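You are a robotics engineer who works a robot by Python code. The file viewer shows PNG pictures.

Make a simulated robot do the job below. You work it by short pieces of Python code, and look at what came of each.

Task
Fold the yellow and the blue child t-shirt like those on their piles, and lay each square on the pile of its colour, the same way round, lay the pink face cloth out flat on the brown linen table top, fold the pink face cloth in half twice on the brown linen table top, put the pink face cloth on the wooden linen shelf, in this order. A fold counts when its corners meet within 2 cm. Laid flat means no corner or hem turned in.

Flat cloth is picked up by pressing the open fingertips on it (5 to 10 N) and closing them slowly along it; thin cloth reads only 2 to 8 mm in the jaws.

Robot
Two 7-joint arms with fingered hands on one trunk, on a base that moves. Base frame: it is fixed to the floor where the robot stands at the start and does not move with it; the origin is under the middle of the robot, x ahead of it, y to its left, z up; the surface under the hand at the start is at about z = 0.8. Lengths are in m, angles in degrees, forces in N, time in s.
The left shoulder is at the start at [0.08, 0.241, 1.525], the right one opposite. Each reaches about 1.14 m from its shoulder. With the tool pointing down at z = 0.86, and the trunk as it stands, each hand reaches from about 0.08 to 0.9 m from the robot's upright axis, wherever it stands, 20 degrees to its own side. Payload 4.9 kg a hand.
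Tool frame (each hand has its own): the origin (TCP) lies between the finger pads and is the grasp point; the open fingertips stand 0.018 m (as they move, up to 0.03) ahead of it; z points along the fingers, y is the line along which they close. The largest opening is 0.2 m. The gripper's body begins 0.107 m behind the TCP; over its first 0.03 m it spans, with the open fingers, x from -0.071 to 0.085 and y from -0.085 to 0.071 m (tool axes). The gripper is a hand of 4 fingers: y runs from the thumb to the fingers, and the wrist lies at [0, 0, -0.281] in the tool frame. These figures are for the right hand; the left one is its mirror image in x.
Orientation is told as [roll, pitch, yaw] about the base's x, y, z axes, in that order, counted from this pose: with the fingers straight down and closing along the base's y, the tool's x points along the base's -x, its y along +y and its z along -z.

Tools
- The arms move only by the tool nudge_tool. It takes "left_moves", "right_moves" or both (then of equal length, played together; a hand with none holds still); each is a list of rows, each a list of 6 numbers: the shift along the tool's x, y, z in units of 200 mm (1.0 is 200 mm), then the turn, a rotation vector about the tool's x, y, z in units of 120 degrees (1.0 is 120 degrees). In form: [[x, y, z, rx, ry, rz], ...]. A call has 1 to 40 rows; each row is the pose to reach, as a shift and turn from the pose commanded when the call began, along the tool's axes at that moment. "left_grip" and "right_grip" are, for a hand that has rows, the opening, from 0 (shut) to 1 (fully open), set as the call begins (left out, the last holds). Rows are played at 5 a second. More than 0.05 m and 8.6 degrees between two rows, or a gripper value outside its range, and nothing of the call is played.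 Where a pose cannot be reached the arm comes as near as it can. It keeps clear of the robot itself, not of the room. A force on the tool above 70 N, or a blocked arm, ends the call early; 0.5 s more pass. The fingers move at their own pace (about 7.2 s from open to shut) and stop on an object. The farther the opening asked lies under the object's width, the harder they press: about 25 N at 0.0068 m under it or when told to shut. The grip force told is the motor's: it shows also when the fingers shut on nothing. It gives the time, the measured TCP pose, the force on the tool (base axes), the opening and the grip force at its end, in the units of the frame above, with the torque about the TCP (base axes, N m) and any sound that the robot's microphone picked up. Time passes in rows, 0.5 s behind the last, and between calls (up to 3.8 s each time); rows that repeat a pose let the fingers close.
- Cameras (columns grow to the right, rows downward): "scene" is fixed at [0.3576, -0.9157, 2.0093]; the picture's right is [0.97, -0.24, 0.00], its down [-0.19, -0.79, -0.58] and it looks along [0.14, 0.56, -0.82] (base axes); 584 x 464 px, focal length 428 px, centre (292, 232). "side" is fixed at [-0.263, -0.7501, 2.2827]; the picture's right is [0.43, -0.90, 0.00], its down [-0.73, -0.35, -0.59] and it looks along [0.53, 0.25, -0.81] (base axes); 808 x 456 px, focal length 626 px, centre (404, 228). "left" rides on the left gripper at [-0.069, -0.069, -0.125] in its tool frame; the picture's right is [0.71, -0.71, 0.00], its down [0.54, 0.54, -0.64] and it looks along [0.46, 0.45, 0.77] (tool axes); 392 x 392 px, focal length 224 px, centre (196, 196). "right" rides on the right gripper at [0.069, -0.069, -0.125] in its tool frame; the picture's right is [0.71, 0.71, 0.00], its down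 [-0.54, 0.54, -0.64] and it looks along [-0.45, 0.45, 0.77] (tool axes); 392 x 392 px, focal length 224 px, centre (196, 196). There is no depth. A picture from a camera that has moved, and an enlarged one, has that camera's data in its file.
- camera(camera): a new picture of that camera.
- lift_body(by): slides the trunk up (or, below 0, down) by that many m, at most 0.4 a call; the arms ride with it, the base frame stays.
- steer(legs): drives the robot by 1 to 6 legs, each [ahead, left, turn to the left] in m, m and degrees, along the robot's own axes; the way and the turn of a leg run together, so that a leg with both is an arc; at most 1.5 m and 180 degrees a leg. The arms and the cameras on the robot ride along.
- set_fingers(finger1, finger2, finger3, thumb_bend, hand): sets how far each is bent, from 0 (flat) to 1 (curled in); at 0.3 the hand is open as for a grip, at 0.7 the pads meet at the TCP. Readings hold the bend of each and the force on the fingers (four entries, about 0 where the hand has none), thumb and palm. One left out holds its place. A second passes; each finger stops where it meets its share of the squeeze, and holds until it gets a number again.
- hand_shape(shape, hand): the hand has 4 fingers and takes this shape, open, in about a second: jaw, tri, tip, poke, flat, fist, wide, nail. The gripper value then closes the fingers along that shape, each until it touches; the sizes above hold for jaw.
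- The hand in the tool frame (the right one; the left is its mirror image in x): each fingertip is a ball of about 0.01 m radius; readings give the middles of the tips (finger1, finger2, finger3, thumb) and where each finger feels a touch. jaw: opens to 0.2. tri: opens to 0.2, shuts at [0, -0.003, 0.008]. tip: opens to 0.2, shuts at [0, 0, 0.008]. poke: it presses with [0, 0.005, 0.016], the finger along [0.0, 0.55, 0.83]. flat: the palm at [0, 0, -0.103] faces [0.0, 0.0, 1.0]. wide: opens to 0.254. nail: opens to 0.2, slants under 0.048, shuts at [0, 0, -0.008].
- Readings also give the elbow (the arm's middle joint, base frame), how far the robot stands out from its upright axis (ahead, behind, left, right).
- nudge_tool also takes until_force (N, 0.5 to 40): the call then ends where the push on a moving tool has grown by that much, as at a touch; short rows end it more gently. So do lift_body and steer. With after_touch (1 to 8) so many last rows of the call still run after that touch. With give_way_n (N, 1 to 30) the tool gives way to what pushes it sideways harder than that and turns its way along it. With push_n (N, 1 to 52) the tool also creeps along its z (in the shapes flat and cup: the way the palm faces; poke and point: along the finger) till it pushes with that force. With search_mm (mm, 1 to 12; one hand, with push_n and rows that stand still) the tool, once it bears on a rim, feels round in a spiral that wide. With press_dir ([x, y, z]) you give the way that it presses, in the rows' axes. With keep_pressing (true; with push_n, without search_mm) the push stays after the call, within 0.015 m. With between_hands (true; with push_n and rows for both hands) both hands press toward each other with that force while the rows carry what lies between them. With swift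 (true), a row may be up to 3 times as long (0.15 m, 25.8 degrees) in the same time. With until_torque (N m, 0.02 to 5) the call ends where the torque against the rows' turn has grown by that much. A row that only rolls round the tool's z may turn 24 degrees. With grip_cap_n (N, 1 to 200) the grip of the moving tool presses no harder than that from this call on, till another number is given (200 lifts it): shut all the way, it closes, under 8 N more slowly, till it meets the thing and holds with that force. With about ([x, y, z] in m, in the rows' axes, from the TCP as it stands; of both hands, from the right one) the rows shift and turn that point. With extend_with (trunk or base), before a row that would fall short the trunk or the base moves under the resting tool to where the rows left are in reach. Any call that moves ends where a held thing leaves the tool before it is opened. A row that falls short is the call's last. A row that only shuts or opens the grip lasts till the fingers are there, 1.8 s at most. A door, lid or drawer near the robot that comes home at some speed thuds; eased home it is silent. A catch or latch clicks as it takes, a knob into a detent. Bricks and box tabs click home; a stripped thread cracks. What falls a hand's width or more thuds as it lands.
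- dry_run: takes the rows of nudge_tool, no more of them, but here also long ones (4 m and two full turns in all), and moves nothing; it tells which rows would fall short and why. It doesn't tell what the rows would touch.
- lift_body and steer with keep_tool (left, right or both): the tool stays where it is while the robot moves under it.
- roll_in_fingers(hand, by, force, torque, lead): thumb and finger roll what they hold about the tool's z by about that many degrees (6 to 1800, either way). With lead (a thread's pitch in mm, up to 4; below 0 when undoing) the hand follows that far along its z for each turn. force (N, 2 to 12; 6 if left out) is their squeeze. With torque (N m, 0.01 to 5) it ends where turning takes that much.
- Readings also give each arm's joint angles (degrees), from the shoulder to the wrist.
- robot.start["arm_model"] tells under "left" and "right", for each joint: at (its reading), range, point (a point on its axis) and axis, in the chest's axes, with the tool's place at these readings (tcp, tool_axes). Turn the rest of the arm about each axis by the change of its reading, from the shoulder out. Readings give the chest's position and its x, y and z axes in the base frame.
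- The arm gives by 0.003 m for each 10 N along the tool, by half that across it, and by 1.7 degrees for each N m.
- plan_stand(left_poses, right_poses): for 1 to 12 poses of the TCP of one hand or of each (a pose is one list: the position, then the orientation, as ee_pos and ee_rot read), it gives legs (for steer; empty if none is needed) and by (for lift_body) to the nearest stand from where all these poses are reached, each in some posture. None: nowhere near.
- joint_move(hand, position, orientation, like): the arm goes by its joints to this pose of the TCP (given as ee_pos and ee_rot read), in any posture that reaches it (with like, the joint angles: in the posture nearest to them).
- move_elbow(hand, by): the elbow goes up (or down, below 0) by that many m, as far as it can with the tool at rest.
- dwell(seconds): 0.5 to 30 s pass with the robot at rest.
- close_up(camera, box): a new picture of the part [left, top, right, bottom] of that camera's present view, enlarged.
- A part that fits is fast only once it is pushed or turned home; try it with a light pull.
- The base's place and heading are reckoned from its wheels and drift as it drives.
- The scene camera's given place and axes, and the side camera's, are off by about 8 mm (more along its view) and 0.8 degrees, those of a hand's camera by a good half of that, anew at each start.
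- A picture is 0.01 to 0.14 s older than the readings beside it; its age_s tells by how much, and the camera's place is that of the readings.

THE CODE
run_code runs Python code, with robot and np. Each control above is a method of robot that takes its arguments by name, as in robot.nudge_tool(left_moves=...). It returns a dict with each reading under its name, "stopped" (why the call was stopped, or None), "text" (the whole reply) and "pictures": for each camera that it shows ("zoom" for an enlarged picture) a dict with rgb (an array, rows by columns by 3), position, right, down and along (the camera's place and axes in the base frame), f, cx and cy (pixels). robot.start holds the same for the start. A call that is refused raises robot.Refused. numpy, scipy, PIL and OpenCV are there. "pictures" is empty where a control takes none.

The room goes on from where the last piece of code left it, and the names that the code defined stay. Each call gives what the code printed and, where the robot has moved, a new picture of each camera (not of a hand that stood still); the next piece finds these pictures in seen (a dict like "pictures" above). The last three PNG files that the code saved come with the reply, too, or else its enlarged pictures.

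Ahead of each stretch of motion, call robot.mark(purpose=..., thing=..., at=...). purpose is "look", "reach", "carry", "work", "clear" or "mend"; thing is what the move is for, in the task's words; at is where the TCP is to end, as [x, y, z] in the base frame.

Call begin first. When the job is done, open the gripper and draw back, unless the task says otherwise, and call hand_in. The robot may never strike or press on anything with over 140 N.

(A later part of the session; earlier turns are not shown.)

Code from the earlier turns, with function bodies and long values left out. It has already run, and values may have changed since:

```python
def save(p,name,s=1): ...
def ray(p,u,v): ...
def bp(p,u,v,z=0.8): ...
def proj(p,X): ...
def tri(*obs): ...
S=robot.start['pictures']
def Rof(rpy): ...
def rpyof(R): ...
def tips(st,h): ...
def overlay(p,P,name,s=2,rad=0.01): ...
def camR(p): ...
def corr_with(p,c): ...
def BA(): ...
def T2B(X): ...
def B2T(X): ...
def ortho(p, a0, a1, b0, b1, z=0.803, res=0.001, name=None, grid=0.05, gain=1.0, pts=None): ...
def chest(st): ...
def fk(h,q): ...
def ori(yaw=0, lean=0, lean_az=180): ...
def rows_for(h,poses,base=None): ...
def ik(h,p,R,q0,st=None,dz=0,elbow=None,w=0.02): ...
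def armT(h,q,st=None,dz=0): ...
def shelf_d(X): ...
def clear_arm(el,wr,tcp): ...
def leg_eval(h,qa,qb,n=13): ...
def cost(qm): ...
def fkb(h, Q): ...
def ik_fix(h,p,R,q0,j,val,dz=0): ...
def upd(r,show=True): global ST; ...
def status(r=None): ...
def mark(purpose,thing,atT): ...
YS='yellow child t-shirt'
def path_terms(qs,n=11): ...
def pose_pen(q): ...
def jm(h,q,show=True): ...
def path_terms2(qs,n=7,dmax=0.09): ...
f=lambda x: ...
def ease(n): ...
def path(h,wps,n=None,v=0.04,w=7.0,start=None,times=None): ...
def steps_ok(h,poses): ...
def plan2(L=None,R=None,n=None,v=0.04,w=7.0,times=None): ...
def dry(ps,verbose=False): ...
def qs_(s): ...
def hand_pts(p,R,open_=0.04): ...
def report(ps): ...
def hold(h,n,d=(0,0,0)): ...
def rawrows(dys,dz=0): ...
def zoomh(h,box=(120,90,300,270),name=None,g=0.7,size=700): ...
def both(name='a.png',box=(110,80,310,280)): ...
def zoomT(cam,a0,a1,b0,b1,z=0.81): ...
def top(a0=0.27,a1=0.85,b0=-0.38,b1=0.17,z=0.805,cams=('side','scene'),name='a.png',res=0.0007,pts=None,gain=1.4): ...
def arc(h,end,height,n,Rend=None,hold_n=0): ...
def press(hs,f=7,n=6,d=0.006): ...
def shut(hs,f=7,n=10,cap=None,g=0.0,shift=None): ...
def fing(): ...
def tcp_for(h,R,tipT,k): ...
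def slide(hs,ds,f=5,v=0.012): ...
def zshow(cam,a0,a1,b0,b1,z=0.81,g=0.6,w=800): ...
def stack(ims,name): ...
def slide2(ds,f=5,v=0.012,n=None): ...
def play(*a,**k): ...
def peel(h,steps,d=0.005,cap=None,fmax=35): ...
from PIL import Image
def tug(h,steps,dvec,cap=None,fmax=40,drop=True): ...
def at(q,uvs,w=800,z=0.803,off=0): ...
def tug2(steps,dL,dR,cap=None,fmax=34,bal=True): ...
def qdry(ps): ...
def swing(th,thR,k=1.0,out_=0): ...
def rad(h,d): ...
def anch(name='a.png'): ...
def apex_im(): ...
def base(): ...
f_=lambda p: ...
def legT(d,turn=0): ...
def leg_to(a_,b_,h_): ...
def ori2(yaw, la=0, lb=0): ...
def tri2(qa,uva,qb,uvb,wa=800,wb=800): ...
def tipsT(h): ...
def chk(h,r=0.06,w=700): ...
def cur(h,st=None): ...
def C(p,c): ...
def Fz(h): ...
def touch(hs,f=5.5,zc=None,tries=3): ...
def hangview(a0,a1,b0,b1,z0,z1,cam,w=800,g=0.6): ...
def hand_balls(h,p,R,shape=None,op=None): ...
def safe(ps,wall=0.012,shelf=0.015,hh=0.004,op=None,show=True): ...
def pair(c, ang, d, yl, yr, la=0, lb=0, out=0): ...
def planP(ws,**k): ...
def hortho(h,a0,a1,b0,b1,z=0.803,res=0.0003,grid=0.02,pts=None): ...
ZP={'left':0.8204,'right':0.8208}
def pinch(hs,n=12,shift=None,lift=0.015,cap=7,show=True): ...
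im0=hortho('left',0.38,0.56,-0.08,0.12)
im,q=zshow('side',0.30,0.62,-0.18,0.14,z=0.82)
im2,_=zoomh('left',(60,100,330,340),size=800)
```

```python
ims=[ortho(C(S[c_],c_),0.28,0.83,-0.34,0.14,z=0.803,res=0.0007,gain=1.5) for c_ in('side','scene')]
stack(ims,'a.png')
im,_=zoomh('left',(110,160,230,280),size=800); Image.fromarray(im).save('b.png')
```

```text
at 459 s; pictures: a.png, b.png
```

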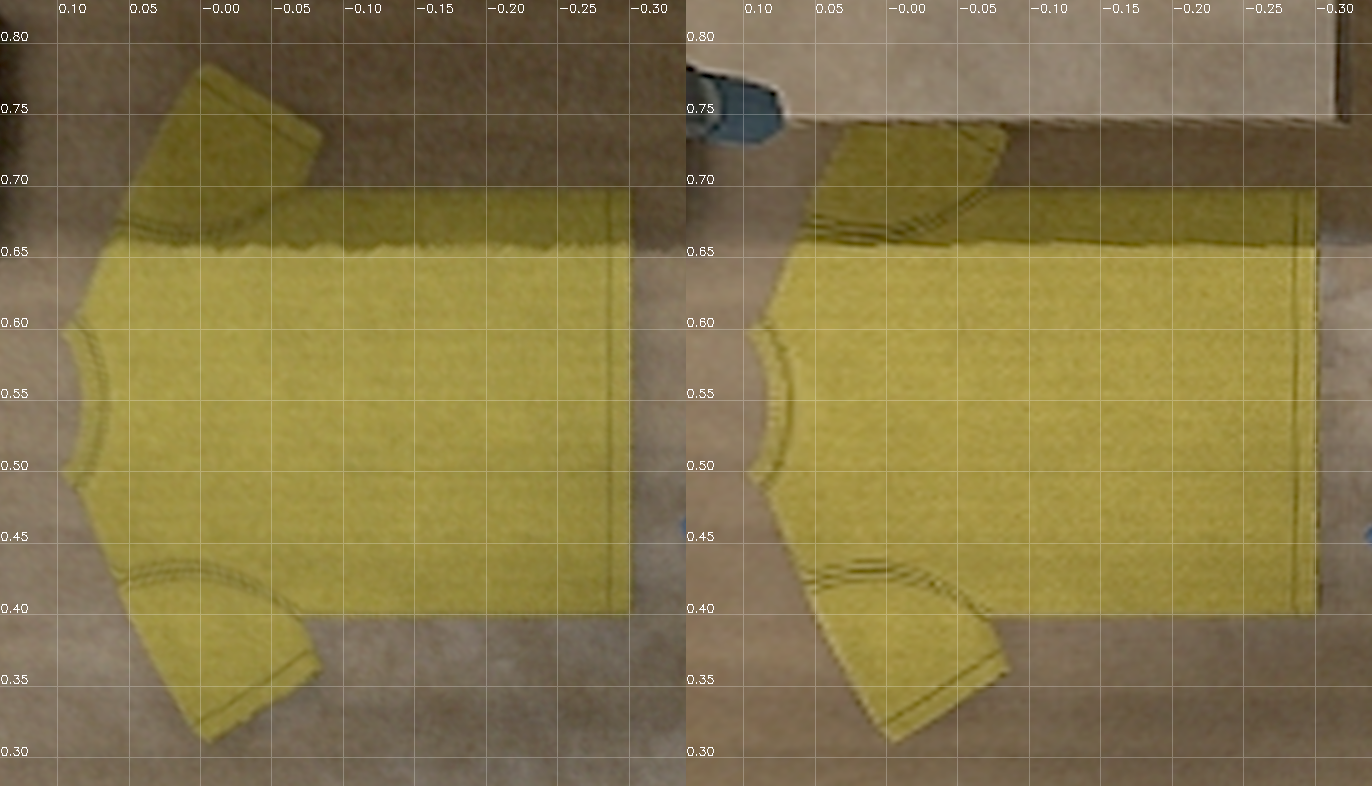

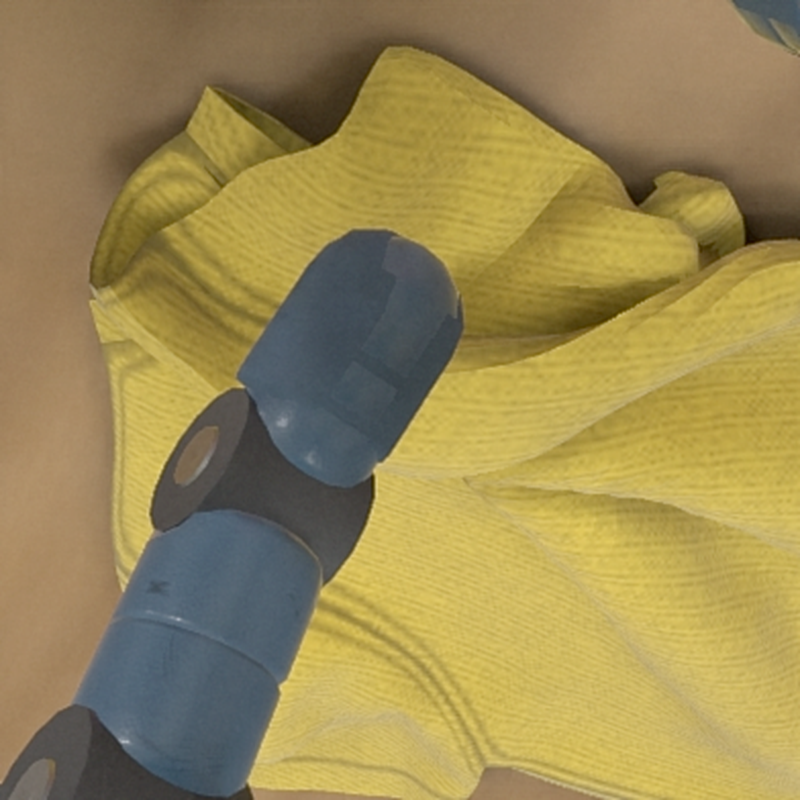

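```python
_,ql=zoomh('left',(110,160,230,280),size=800); ql=C(ql,'left')
def oray(cam,ab,z=0.805):
    o=B2T(C(S[cam],cam)['position']); d=np.array([ab[0],ab[1],z])-o; return o,d/np.linalg.norm(d)
def hray(q,uv,w=800):
    s=q['rgb'].shape[1]/w; o,d=ray(q,uv[0]*s,uv[1]*s); return B2T(o),B2T(d)
def meet(*rs):
    A=np.zeros((3,3));b_=np.zeros(3)
    for o,d in rs: M=np.eye(3)-np.outer(d,d); A+=M; b_+=M@o
    X=np.linalg.solve(A,b_); return X.round(4),[round(float(np.linalg.norm(np.cross(X-o,d))),4) for o,d in rs]
print(meet(hray(ql,(395,46)),oray('side',(0.428,0.017)),oray('scene',(0.419,0.017))))
print(at(ql,[(600,160),(690,180),(210,90),(300,290),(150,240)],z=0.815))
```

```text
(array([0.4224, 0.0145, 0.8097]), [0.0015, 0.0037, 0.003])
[[ 0.4648  0.0157  0.815 ]
 [ 0.482   0.02    0.815 ]
 [ 0.3956 -0.0056  0.815 ]
 [ 0.4287 -0.0427  0.815 ]
 [ 0.3979 -0.0451  0.815 ]]
at 459 s; pictures: 681_zoom.png
```

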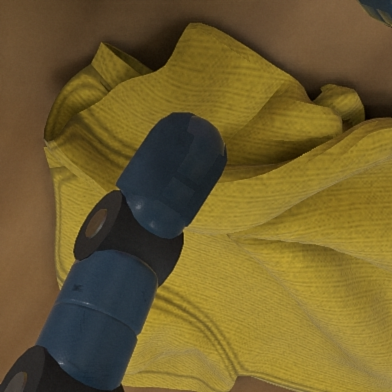

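```python
mark('mend',YS,(0.445,-0.012,0.825))
play(safe(plan2(L=[((0.443,0.0,0.865),ori(178)),((0.445,-0.012,0.825),ori(180))],n=9)),lg=0.235)
pinch(['left'],n=11,lift=0)
play(safe(plan2(L=[((0.445,-0.012,0.90),ori2(180,0,-5)),((0.445,-0.05,0.905),ori2(180,0,-14)),((0.44,-0.12,0.862),ori2(180,0,-14))],
                R=[((0.48,-0.36,0.95),ori(0)),((0.49,-0.38,0.955),ori(0)),((0.50,-0.40,0.96),ori(0))],n=15)))
im,q=zshow('side',0.33,0.62,-0.2,0.12,z=0.82)
im2,_=zoomh('left',(60,20,360,320),size=600)
stack([im,im2],'a.png')
```

```text
left 9 rows; wall gap 0.272 shelf gap 0.190 zmin 0.807
hand-hand gap 0.167
t 460.9 stopped None {}
  left [ 0.4455 -0.0117  0.8255] z [-0.    0.01 -1.  ] y [-0.   -1.   -0.01] F [0.1 0.4 1.4] w 0.0475 gf 0.1 q [  33   56 -108   87 -125   74  154] el [0.24 0.32 1.25]
  right [ 0.4794 -0.3515  0.9491] z [-0.    0.01 -1.  ] y [-0.    1.    0.01] F [-0.6 -0.1  1.7] w 0.053 gf 0.1 q [  55   68 -105   99   65  -79  -40] el [ 0.19 -0.64  1.32]
t 465.0 stopped None {}
  left [ 0.4453 -0.0123  0.8272] z [ 0.  0. -1.] y [-0. -1. -0.] F [ 0.4 -0.2  4.5] w 0.0 gf 7.1 q [  33   56 -108   88 -125   74  154] el [0.24 0.32 1.25]
  right [ 0.4793 -0.3515  0.9491] z [-0.    0.01 -1.  ] y [-0.    1.    0.01] F [-0.7 -0.1  1.7] w 0.053 gf 0.1 q [  55   68 -105   99   65  -79  -40] el [ 0.19 -0.64  1.32]
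  left ff [0.0, 0.0, 0.0, 0.1, 0.0, 0.0] tips [[-117, 0, 6], [0, 8, 12], [122, 0, 4], [0, -11, 12]]
  right ff [0.1, 0.0, 0.0, 0.0, 0.1, 0.0] tips [[146, 0, -14], [0, 36, 8], [-146, 0, -13], [0, -36, 8]]
left 15 rows; wall gap 0.272 shelf gap 0.186 zmin 0.821
right 15 rows; wall gap 0.217 shelf gap 0.119 zmin 0.931
hand-hand gap 0.090
t 469.1 stopped None {}
  left [ 0.4413 -0.1198  0.8591] z [-0.    0.24 -0.97] y [ 0.01 -0.97 -0.24] F [ 0.  -1.1  0.8] w 0.0 gf 7.2 q [  10   59 -101   77 -122   87  165] el [0.3  0.17 1.27]
  right [ 0.4999 -0.3989  0.96  ] z [-0. -0. -1.] y [ 0.01  1.   -0.  ] F [ 0.  -0.6 -1.7] w 0.053 gf 0.1 q [  57   69 -104   96   67  -79  -45] el [ 0.18 -0.66  1.34]
at 469 s; pictures: scene, right, left, side, a.png
```

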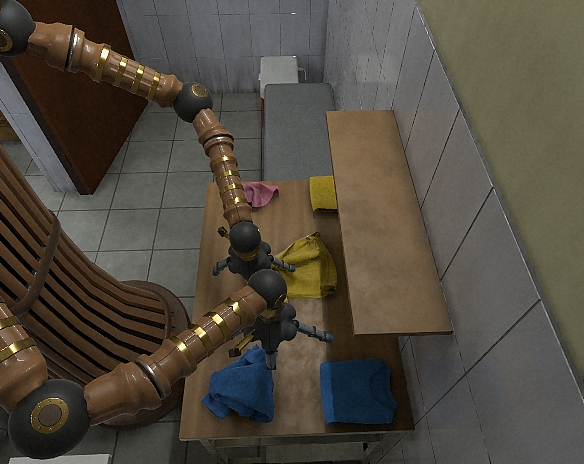

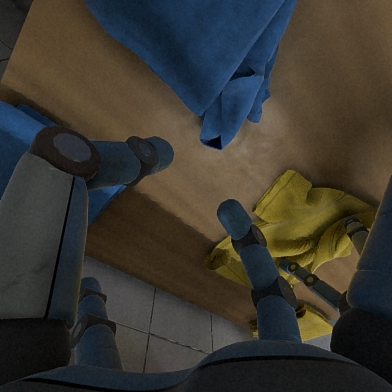

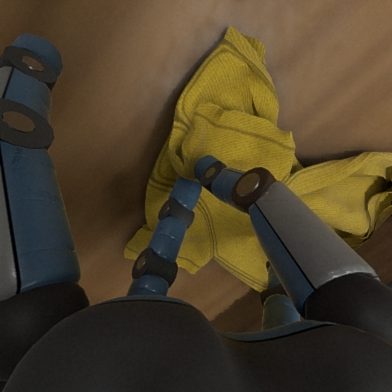

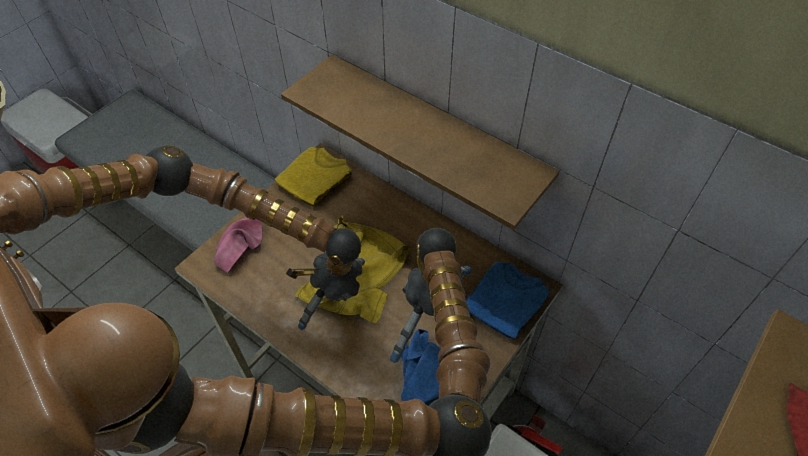

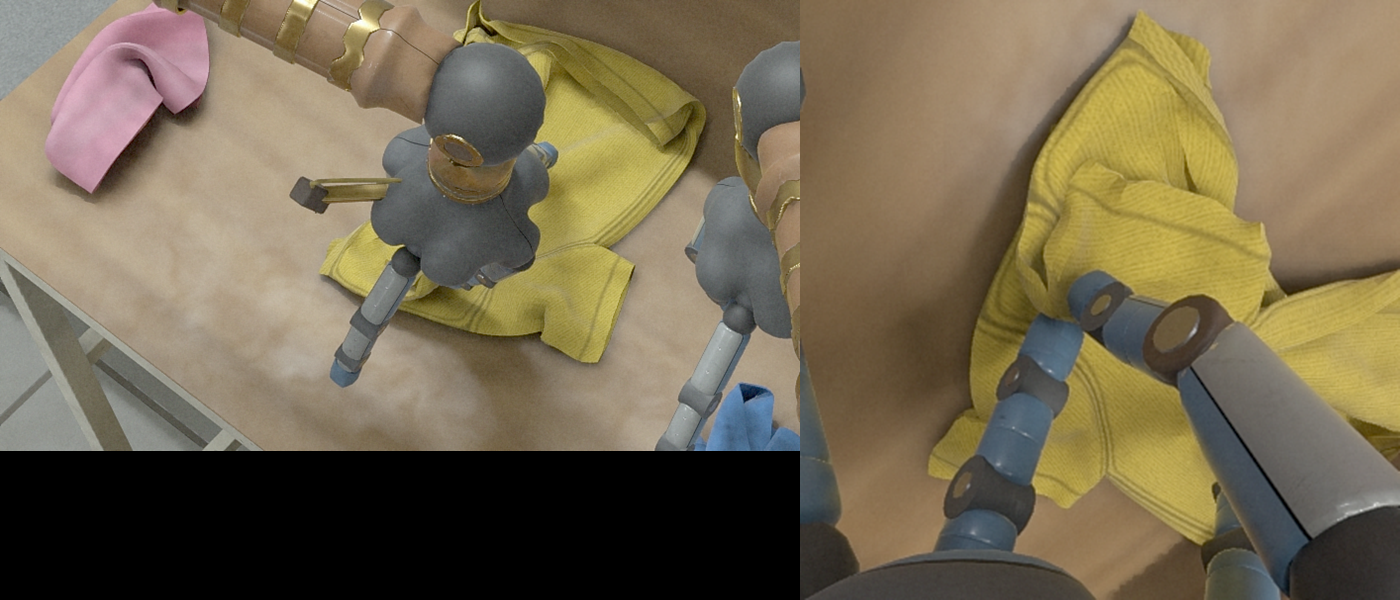

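```python
mark('mend',YS,(0.445,0.10,0.875))
ps=plan2(L=[((0.44,-0.08,0.90),ori2(178,0,-28)),((0.44,0.03,0.895),ori2(174,0,-36)),((0.445,0.10,0.878),ori2(170,0,-36))],
         R=[((0.50,-0.39,0.95),ori(0)),((0.50,-0.33,0.92),ori(5)),((0.495,-0.27,0.885),ori(10))],n=16)
play(safe(ps),rg_=0.12)
im,q=zshow('side',0.33,0.72,-0.3,0.18,z=0.82)
im2,_=zoomh('left',(60,20,360,320),size=600)
stack([im,im2],'a.png')
Image.fromarray(hortho('right',0.38,0.62,-0.28,0.0,res=0.0004)).save('b.png')
```

```text
left 16 rows; wall gap 0.274 shelf gap 0.192 zmin 0.846
right 16 rows; wall gap 0.217 shelf gap 0.122 zmin 0.867
hand-hand gap 0.061
t 472.8 stopped None {}
  left [0.4448 0.1011 0.878 ] z [-0.    0.59 -0.81] y [-0.17 -0.79 -0.58] F [ 0.5 -1.2 -0.2] w 0.0 gf 7.4 q [  22   66 -116   84 -124   98  155] el [0.3  0.27 1.31]
  right [ 0.4952 -0.2698  0.8853] z [-0.  0. -1.] y [-0.18  0.98  0.  ] F [-0.8 -0.4  0.5] w 0.0238 gf 0.0 q [  44   64 -107   90   62  -75  -46] el [ 0.23 -0.57  1.29]
at 473 s; pictures: scene, right, left, side, a.png, b.png
```

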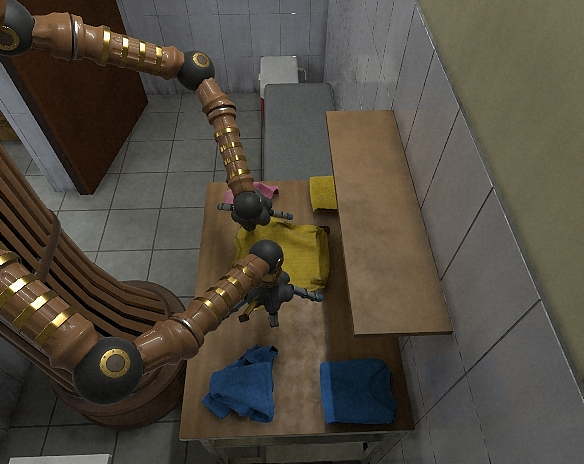

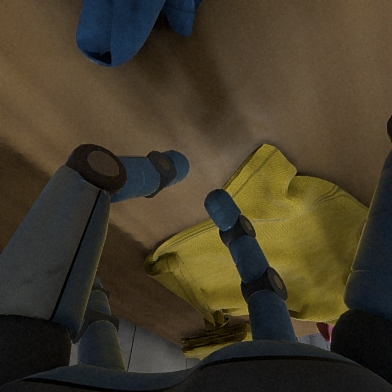

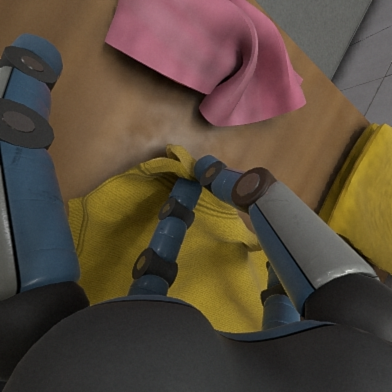

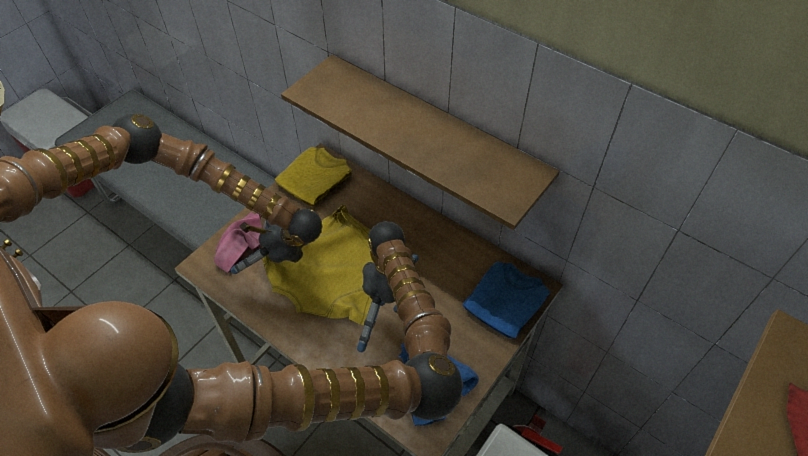

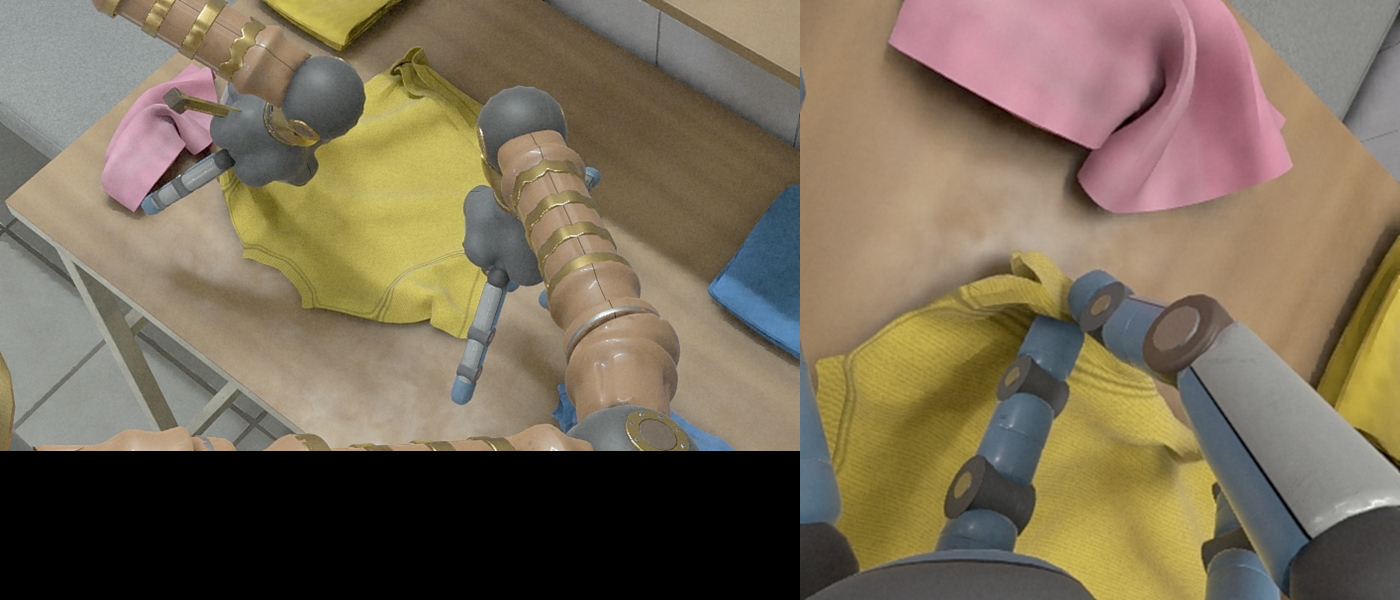

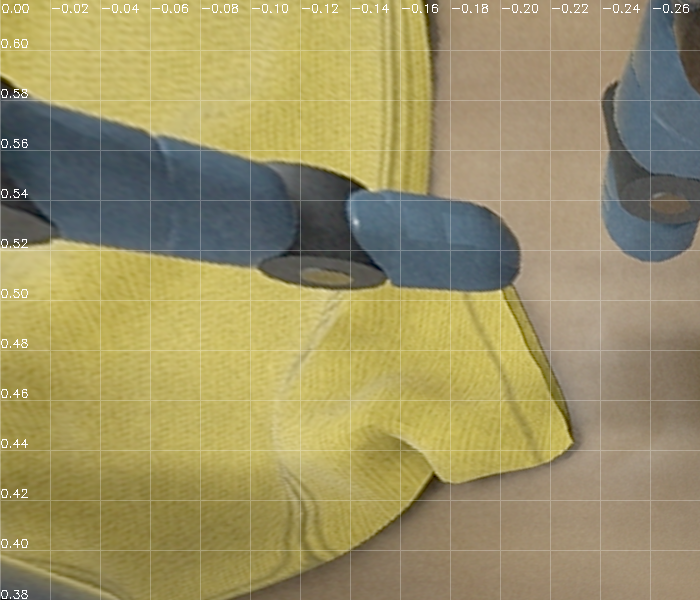

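```python
mark('mend',YS,(0.415,0.025,0.838))
play(safe(plan2(L=[((0.445,0.105,0.895),ori2(170,0,-36)),((0.445,0.105,0.897),ori2(170,0,-36))],R=[((0.455,-0.205,0.84),ori(15)),((0.452,-0.198,ZP['right']),ori(15))],n=9)),rg_=0.06)
ps=plan2(L=[((0.435,0.075,0.868),ori2(170,0,-30)),((0.415,0.025,0.840),ori2(170,0,-20))],R=[((0.437,-0.235,ZP['right']),ori(15)),((0.415,-0.288,ZP['right']),ori(15))],n=12)
play(safe(ps))
im,q=zshow('side',0.28,0.72,-0.3,0.18,z=0.82)
im2,_=zoomh('left',(60,20,360,320),size=600)
stack([im,im2],'a.png')
```

```text
left 9 rows; wall gap 0.274 shelf gap 0.193 zmin 0.853
right 9 rows; wall gap 0.230 shelf gap 0.141 zmin 0.803
hand-hand gap 0.048
t 475.1 stopped None {}
  left [0.4454 0.1044 0.8976] z [ 0.    0.59 -0.81] y [-0.18 -0.79 -0.58] F [ 0.9 -0.8 -0.4] w 0.0 gf 7.1 q [  23   68 -116   87 -123  100  155] el [0.3  0.28 1.32]
  right [ 0.4524 -0.1977  0.821 ] z [ 0. -0. -1.] y [-0.26  0.97 -0.01] F [-1.6 -0.8  2.8] w 0.012 gf 0.1 q [  38   58 -110   88   56  -72  -43] el [ 0.24 -0.53  1.25]
left 12 rows; wall gap 0.275 shelf gap 0.195 zmin 0.819
right 12 rows; wall gap 0.272 shelf gap 0.195 zmin 0.803
hand-hand gap 0.049
t 478.0 stopped None {}
  left [0.4157 0.0244 0.8403] z [-0.    0.34 -0.94] y [-0.17 -0.93 -0.33] F [0.2 0.5 0.1] w 0.0 gf 6.7 q [  25   62 -114   88 -125   88  156] el [0.28 0.28 1.28]
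  right [ 0.4149 -0.2881  0.8205] z [-0.  0. -1.] y [-0.26  0.97  0.  ] F [-0.5  1.3  3.7] w 0.0134 gf 0.0 q [  51   60 -117   96   55  -70  -46] el [ 0.19 -0.6   1.27]
at 478 s; pictures: scene, right, left, side, a.png
```

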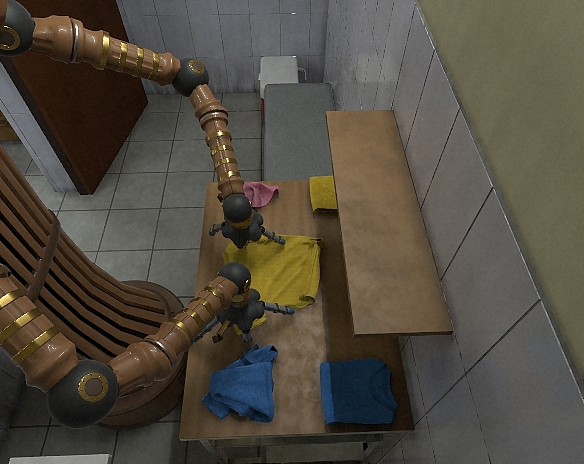

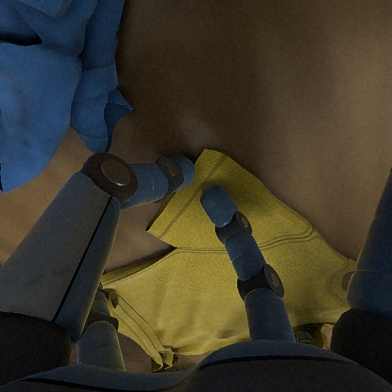

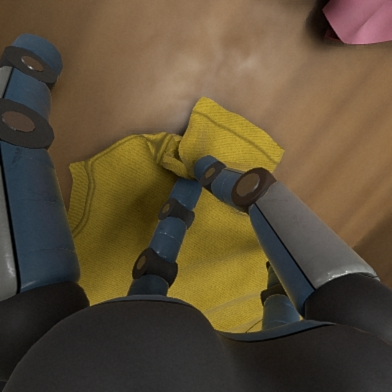

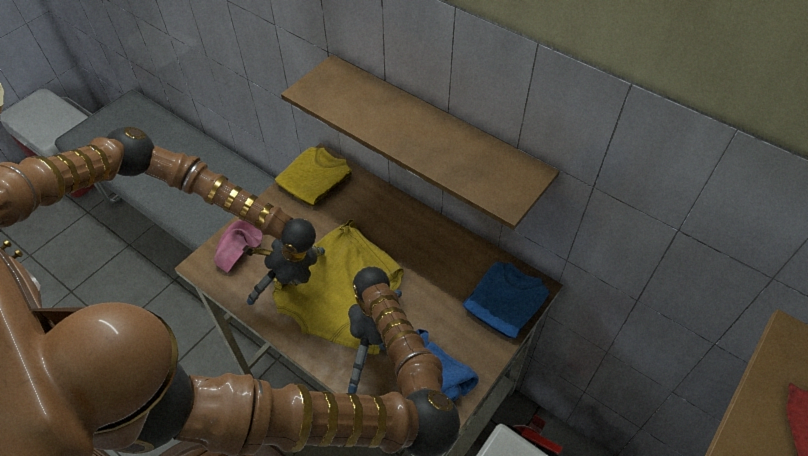

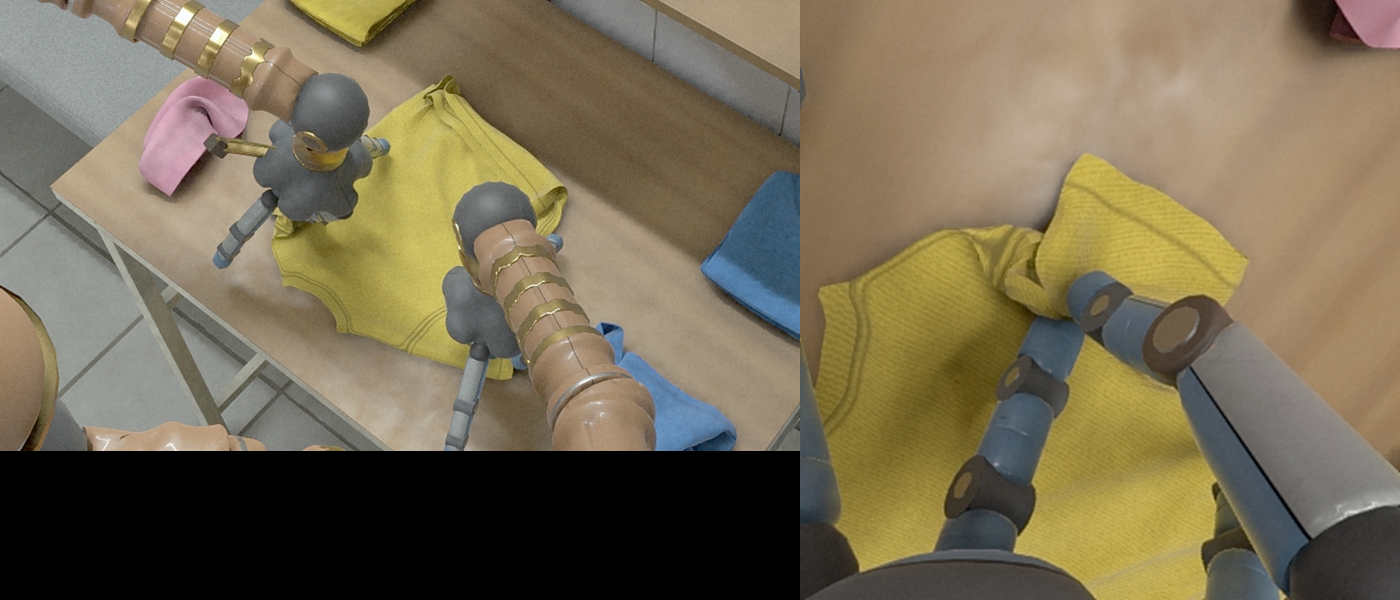

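```python
mark('mend',YS,(0.42,0.07,0.86))
play({'left':hold('left',3)},lg=0.2,check=False,show=False)
play(safe(plan2(L=[((0.415,0.035,0.868),ori2(170,0,-10)),((0.42,0.075,0.875),ori(165))],n=7)))
Image.fromarray(hortho('left',0.30,0.54,-0.08,0.16,res=0.0004)).save('a.png')
qs=top(0.28,0.72,-0.34,0.14,res=0.0006,name='b.png')
```

```text
left 7 rows; wall gap 0.302 shelf gap 0.212 zmin 0.821
hand-hand gap 0.107
t 481.6 stopped None {}
  left [0.4197 0.0753 0.875 ] z [-0. -0. -1.] y [-0.26 -0.97  0.  ] F [-1.3  1.2 -1.1] w 0.0403 gf 0.1 q [  46   64 -114  100 -121   73  140] el [0.22 0.41 1.3 ]
  right [ 0.4147 -0.2881  0.8208] z [-0.  0. -1.] y [-0.26  0.97  0.  ] F [-1.2  0.5  3.7] w 0.0121 gf 0.0 q [  51   60 -117   96   55  -70  -46] el [ 0.19 -0.6   1.27]
at 482 s; pictures: scene, left, side, a.png, b.png
```

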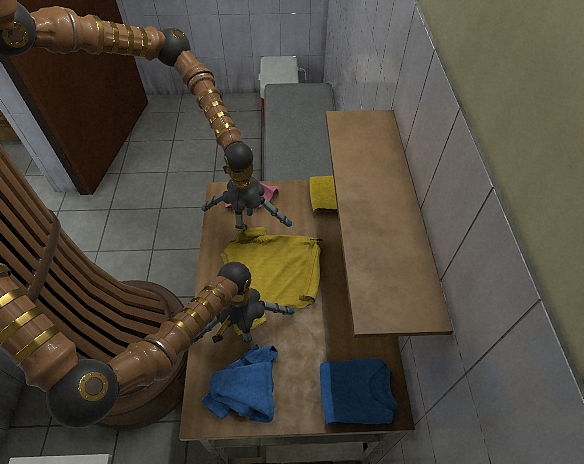

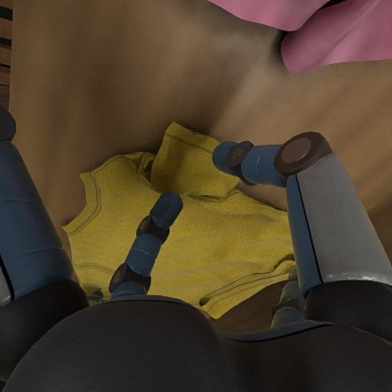

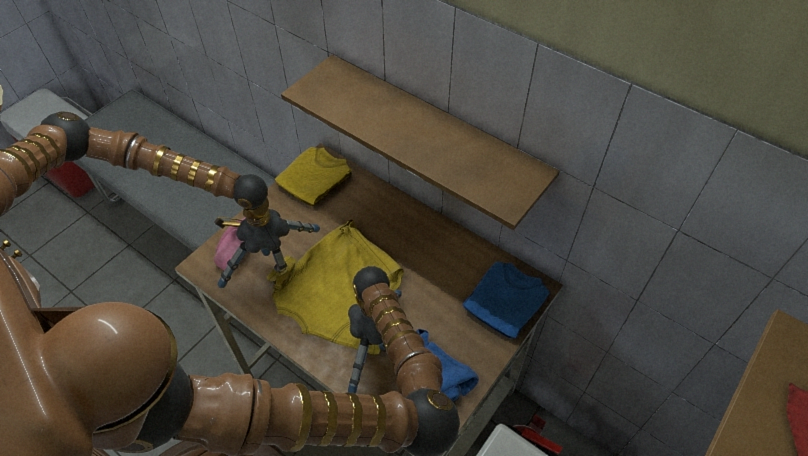

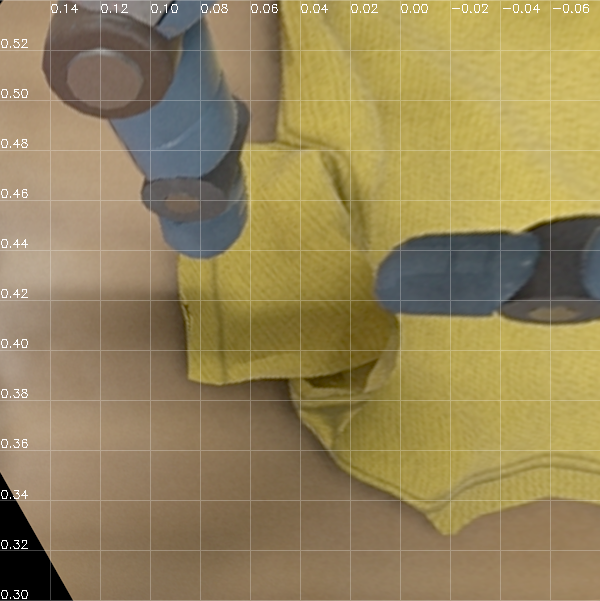

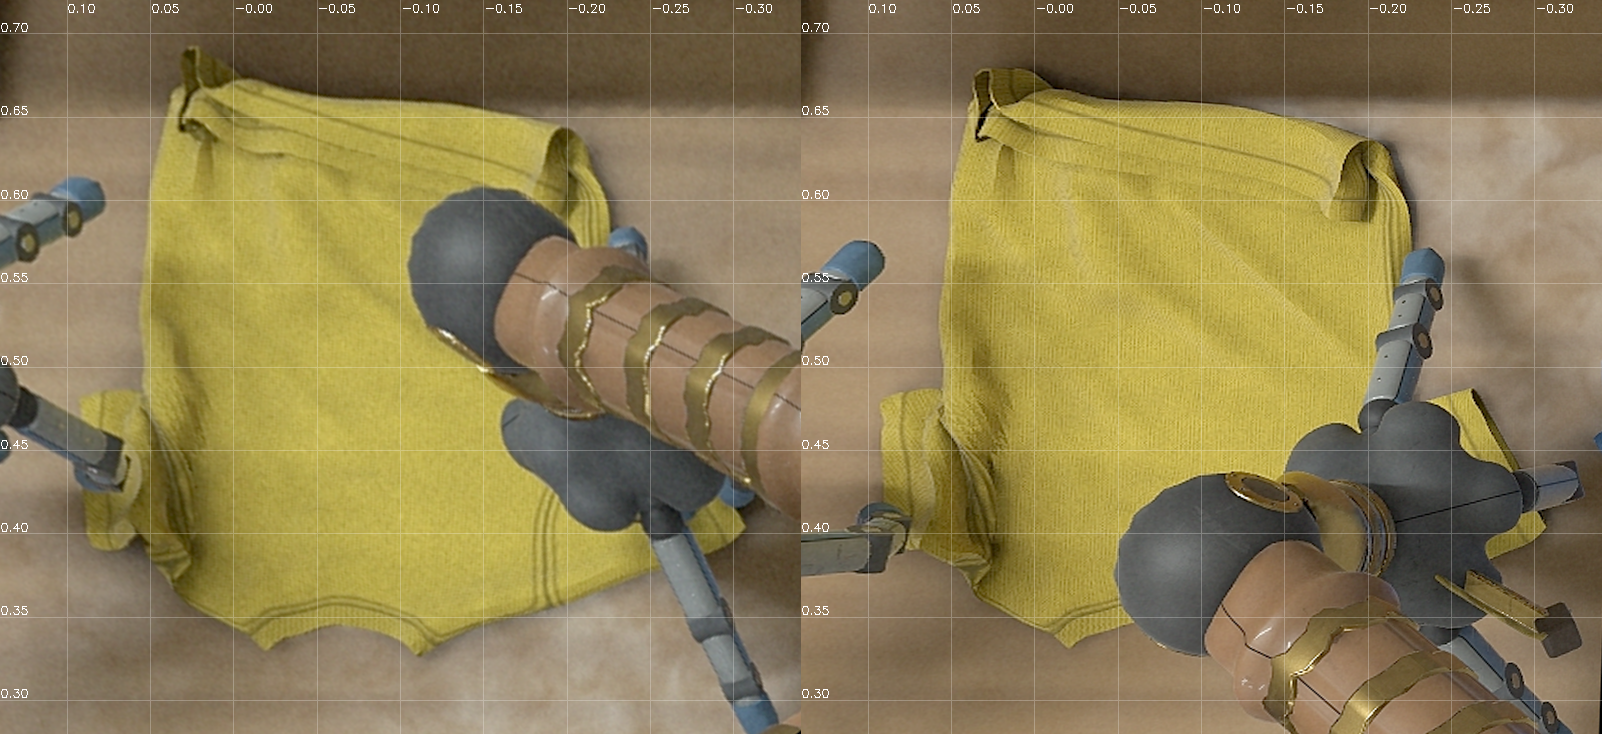

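```python
mark('mend',YS,(0.412,0.142,0.821))
play(safe(plan2(L=[((0.412,0.07,0.84),ori(175)),((0.412,0.069,ZP['left']+0.0003),ori(175))],n=8)),lg=0.02)
ps=plan2(L=[((0.412,0.105,ZP['left']),ori(165)),((0.414,0.142,ZP['left']),ori(150))],R=[((0.405,-0.292,ZP['right']),ori(15)),((0.392,-0.296,ZP['right']),ori(15))],n=12)
play(safe(ps))
Image.fromarray(hortho('left',0.28,0.54,-0.04,0.2,res=0.0004)).save('a.png')
qs=top(0.28,0.72,-0.34,0.19,res=0.0007,name='b.png')
```

```text
left 8 rows; wall gap 0.303 shelf gap 0.214 zmin 0.803
hand-hand gap 0.188
t 483.7 stopped None {}
  left [0.4125 0.0685 0.8207] z [ 0.  0. -1.] y [-0.08 -1.   -0.  ] F [-1.5 -0.  -0.3] w 0.0072 gf 6.8 q [  45   59 -115   95 -126   72  148] el [0.2  0.39 1.26]
  right [ 0.4148 -0.2881  0.8208] z [-0. -0. -1.] y [-0.26  0.97  0.  ] F [-1.2  0.3  3.7] w 0.0124 gf 0.1 q [  51   60 -117   96   55  -70  -46] el [ 0.19 -0.6   1.27]
left 12 rows; wall gap 0.305 shelf gap 0.228 zmin 0.802
right 12 rows; wall gap 0.308 shelf gap 0.228 zmin 0.803
hand-hand gap 0.192
t 486.2 stopped stopped in row 12 (left hand): the held thing left the tool; the commanded pose is now the measured one {}
  left [0.4136 0.1398 0.82  ] z [-0.   -0.01 -1.  ] y [-0.48 -0.88  0.01] F [-1.4 -0.1 -1.2] w 0.0062 gf 7.4 q [  50   65 -121   96 -121   64  121] el [0.19 0.43 1.3 ]
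  right [ 0.3936 -0.2952  0.8209] z [-0. -0. -1.] y [-0.26  0.97  0.  ] F [-0.2  0.8  1.7] w 0.013 gf 0.0 q [  54   60 -119   99   54  -70  -45] el [ 0.17 -0.61  1.27]
Traceback (most recent call last):
  File "code161", line 5, in <module>
    play(safe(ps))
    ~~~~^^^^^^^^^^
  File "code76", line 4, in play
    if r['stopped'] and not k.get('until_force'): raise RuntimeError('stopped: '+r['stopped'])
                                                  ^^^^^^^^^^^^^^^^^^^^^^^^^^^^^^^^^^^^^^^^^^^^
RuntimeError: stopped: stopped in row 12 (left hand): the held thing left the tool; the commanded pose is now the measured one
at 486 s; pictures: scene, right, left, side
```

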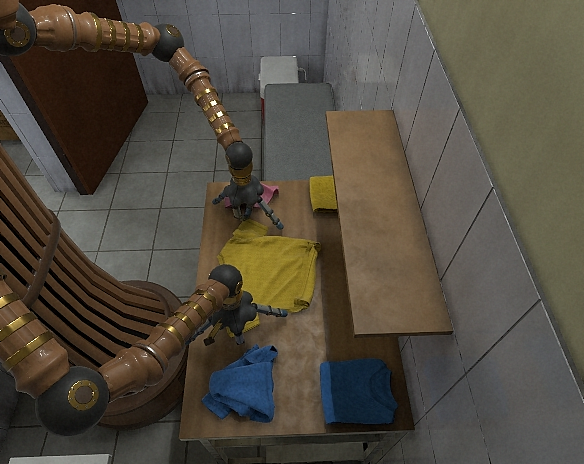

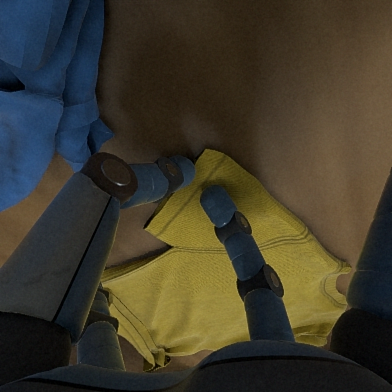

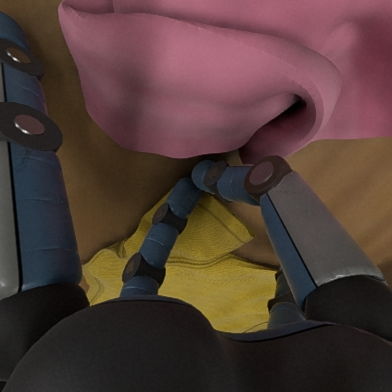

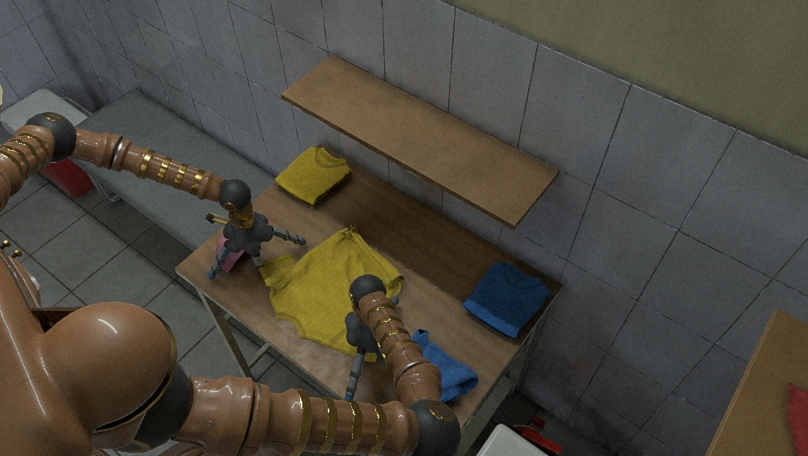

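```python
Image.fromarray(hortho('left',0.28,0.54,-0.04,0.2,res=0.0004)).save('a.png')
qs=top(0.28,0.72,-0.34,0.19,res=0.0007,name='b.png')
```

```text
at 486 s; pictures: a.png, b.png
```

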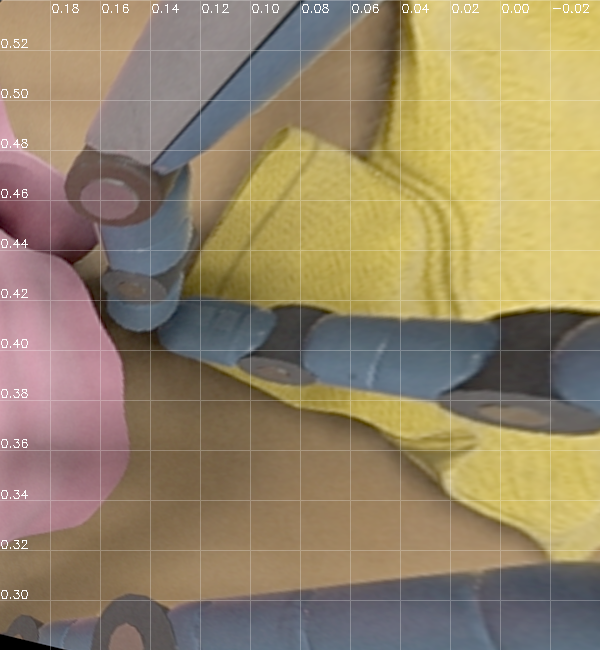

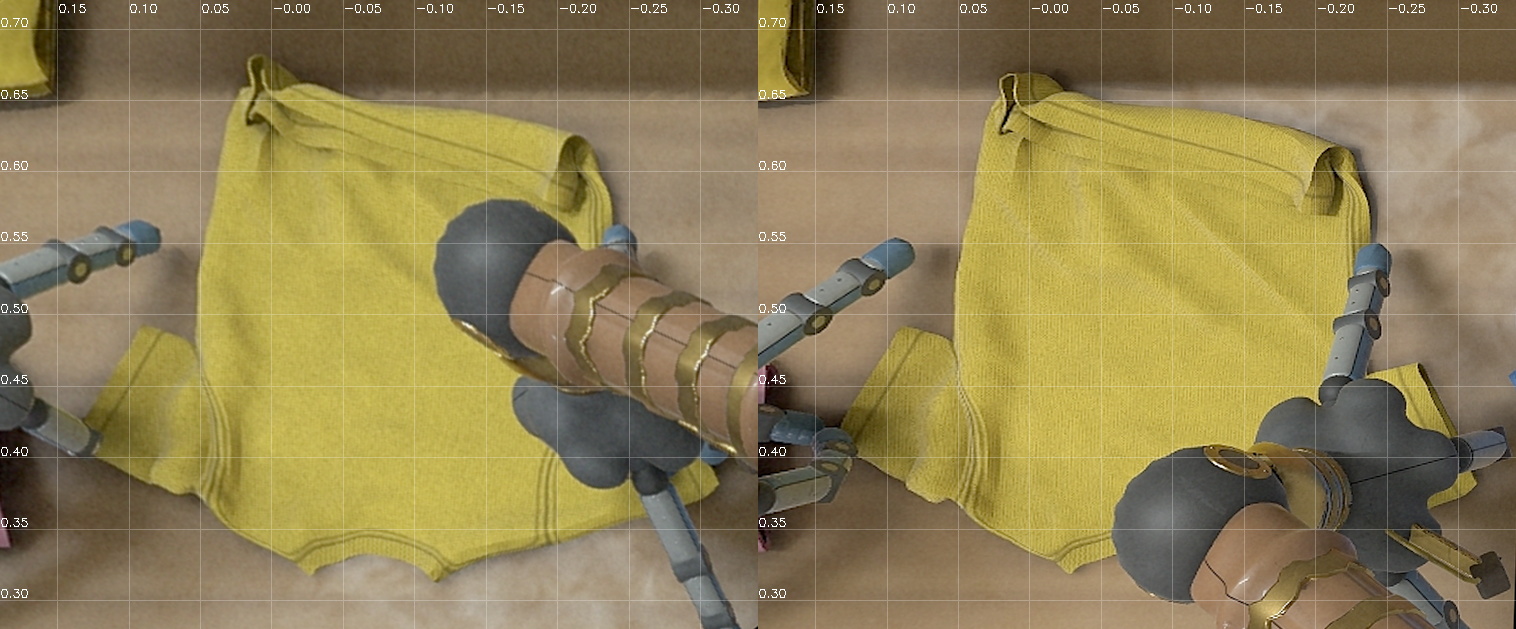

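```python
mark('mend',YS,(0.443,0.118,0.821))
play(safe(plan2(L=[((0.415,0.135,0.832),ori(150)),((0.436,0.088,0.832),ori(150)),((0.437,0.086,ZP['left']-0.0003),ori(150))],n=9)),lg=0.08)
ps=plan2(L=[((0.440,0.116,ZP['left']-0.0003),ori(152))],R=[((0.392,-0.301,ZP['right']-0.0003),ori(15))],n=7)
play(safe(ps))
Image.fromarray(hortho('left',0.28,0.66,-0.06,0.2,res=0.0005)).save('a.png')
qs=top(0.28,0.72,-0.34,0.19,res=0.0007,name='b.png')
```

```text
left 9 rows; wall gap 0.300 shelf gap 0.204 zmin 0.802
hand-hand gap 0.221
t 488.7 stopped None {}
  left [0.4369 0.0859 0.821 ] z [-0.  0. -1.] y [-0.5  -0.87 -0.  ] F [-0.6  0.6  1.2] w 0.0146 gf 0.1 q [  42   64 -118   92 -120   66  122] el [0.23 0.39 1.29]
  right [ 0.3935 -0.2953  0.821 ] z [-0. -0. -1.] y [-0.26  0.97  0.  ] F [-1.   1.   1.6] w 0.0128 gf 0.1 q [  54   60 -119   99   54  -70  -45] el [ 0.17 -0.61  1.27]
left 7 rows; wall gap 0.294 shelf gap 0.204 zmin 0.802
right 7 rows; wall gap 0.329 shelf gap 0.248 zmin 0.802
hand-hand gap 0.224
t 490.9 stopped None {}
  left [0.4402 0.1152 0.8207] z [ 0.   -0.01 -1.  ] y [-0.47 -0.88  0.  ] F [-1.5 -1.5  2.1] w 0.0161 gf 0.2 q [  46   64 -118   92 -120   65  121] el [0.21 0.41 1.29]
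  right [ 0.3923 -0.301   0.8207] z [-0.  0. -1.] y [-0.26  0.97  0.  ] F [-0.7  2.2  2.3] w 0.0127 gf 0.0 q [  54   61 -119  100   54  -70  -45] el [ 0.17 -0.62  1.27]
at 491 s; pictures: scene, right, left, side, a.png, b.png
```

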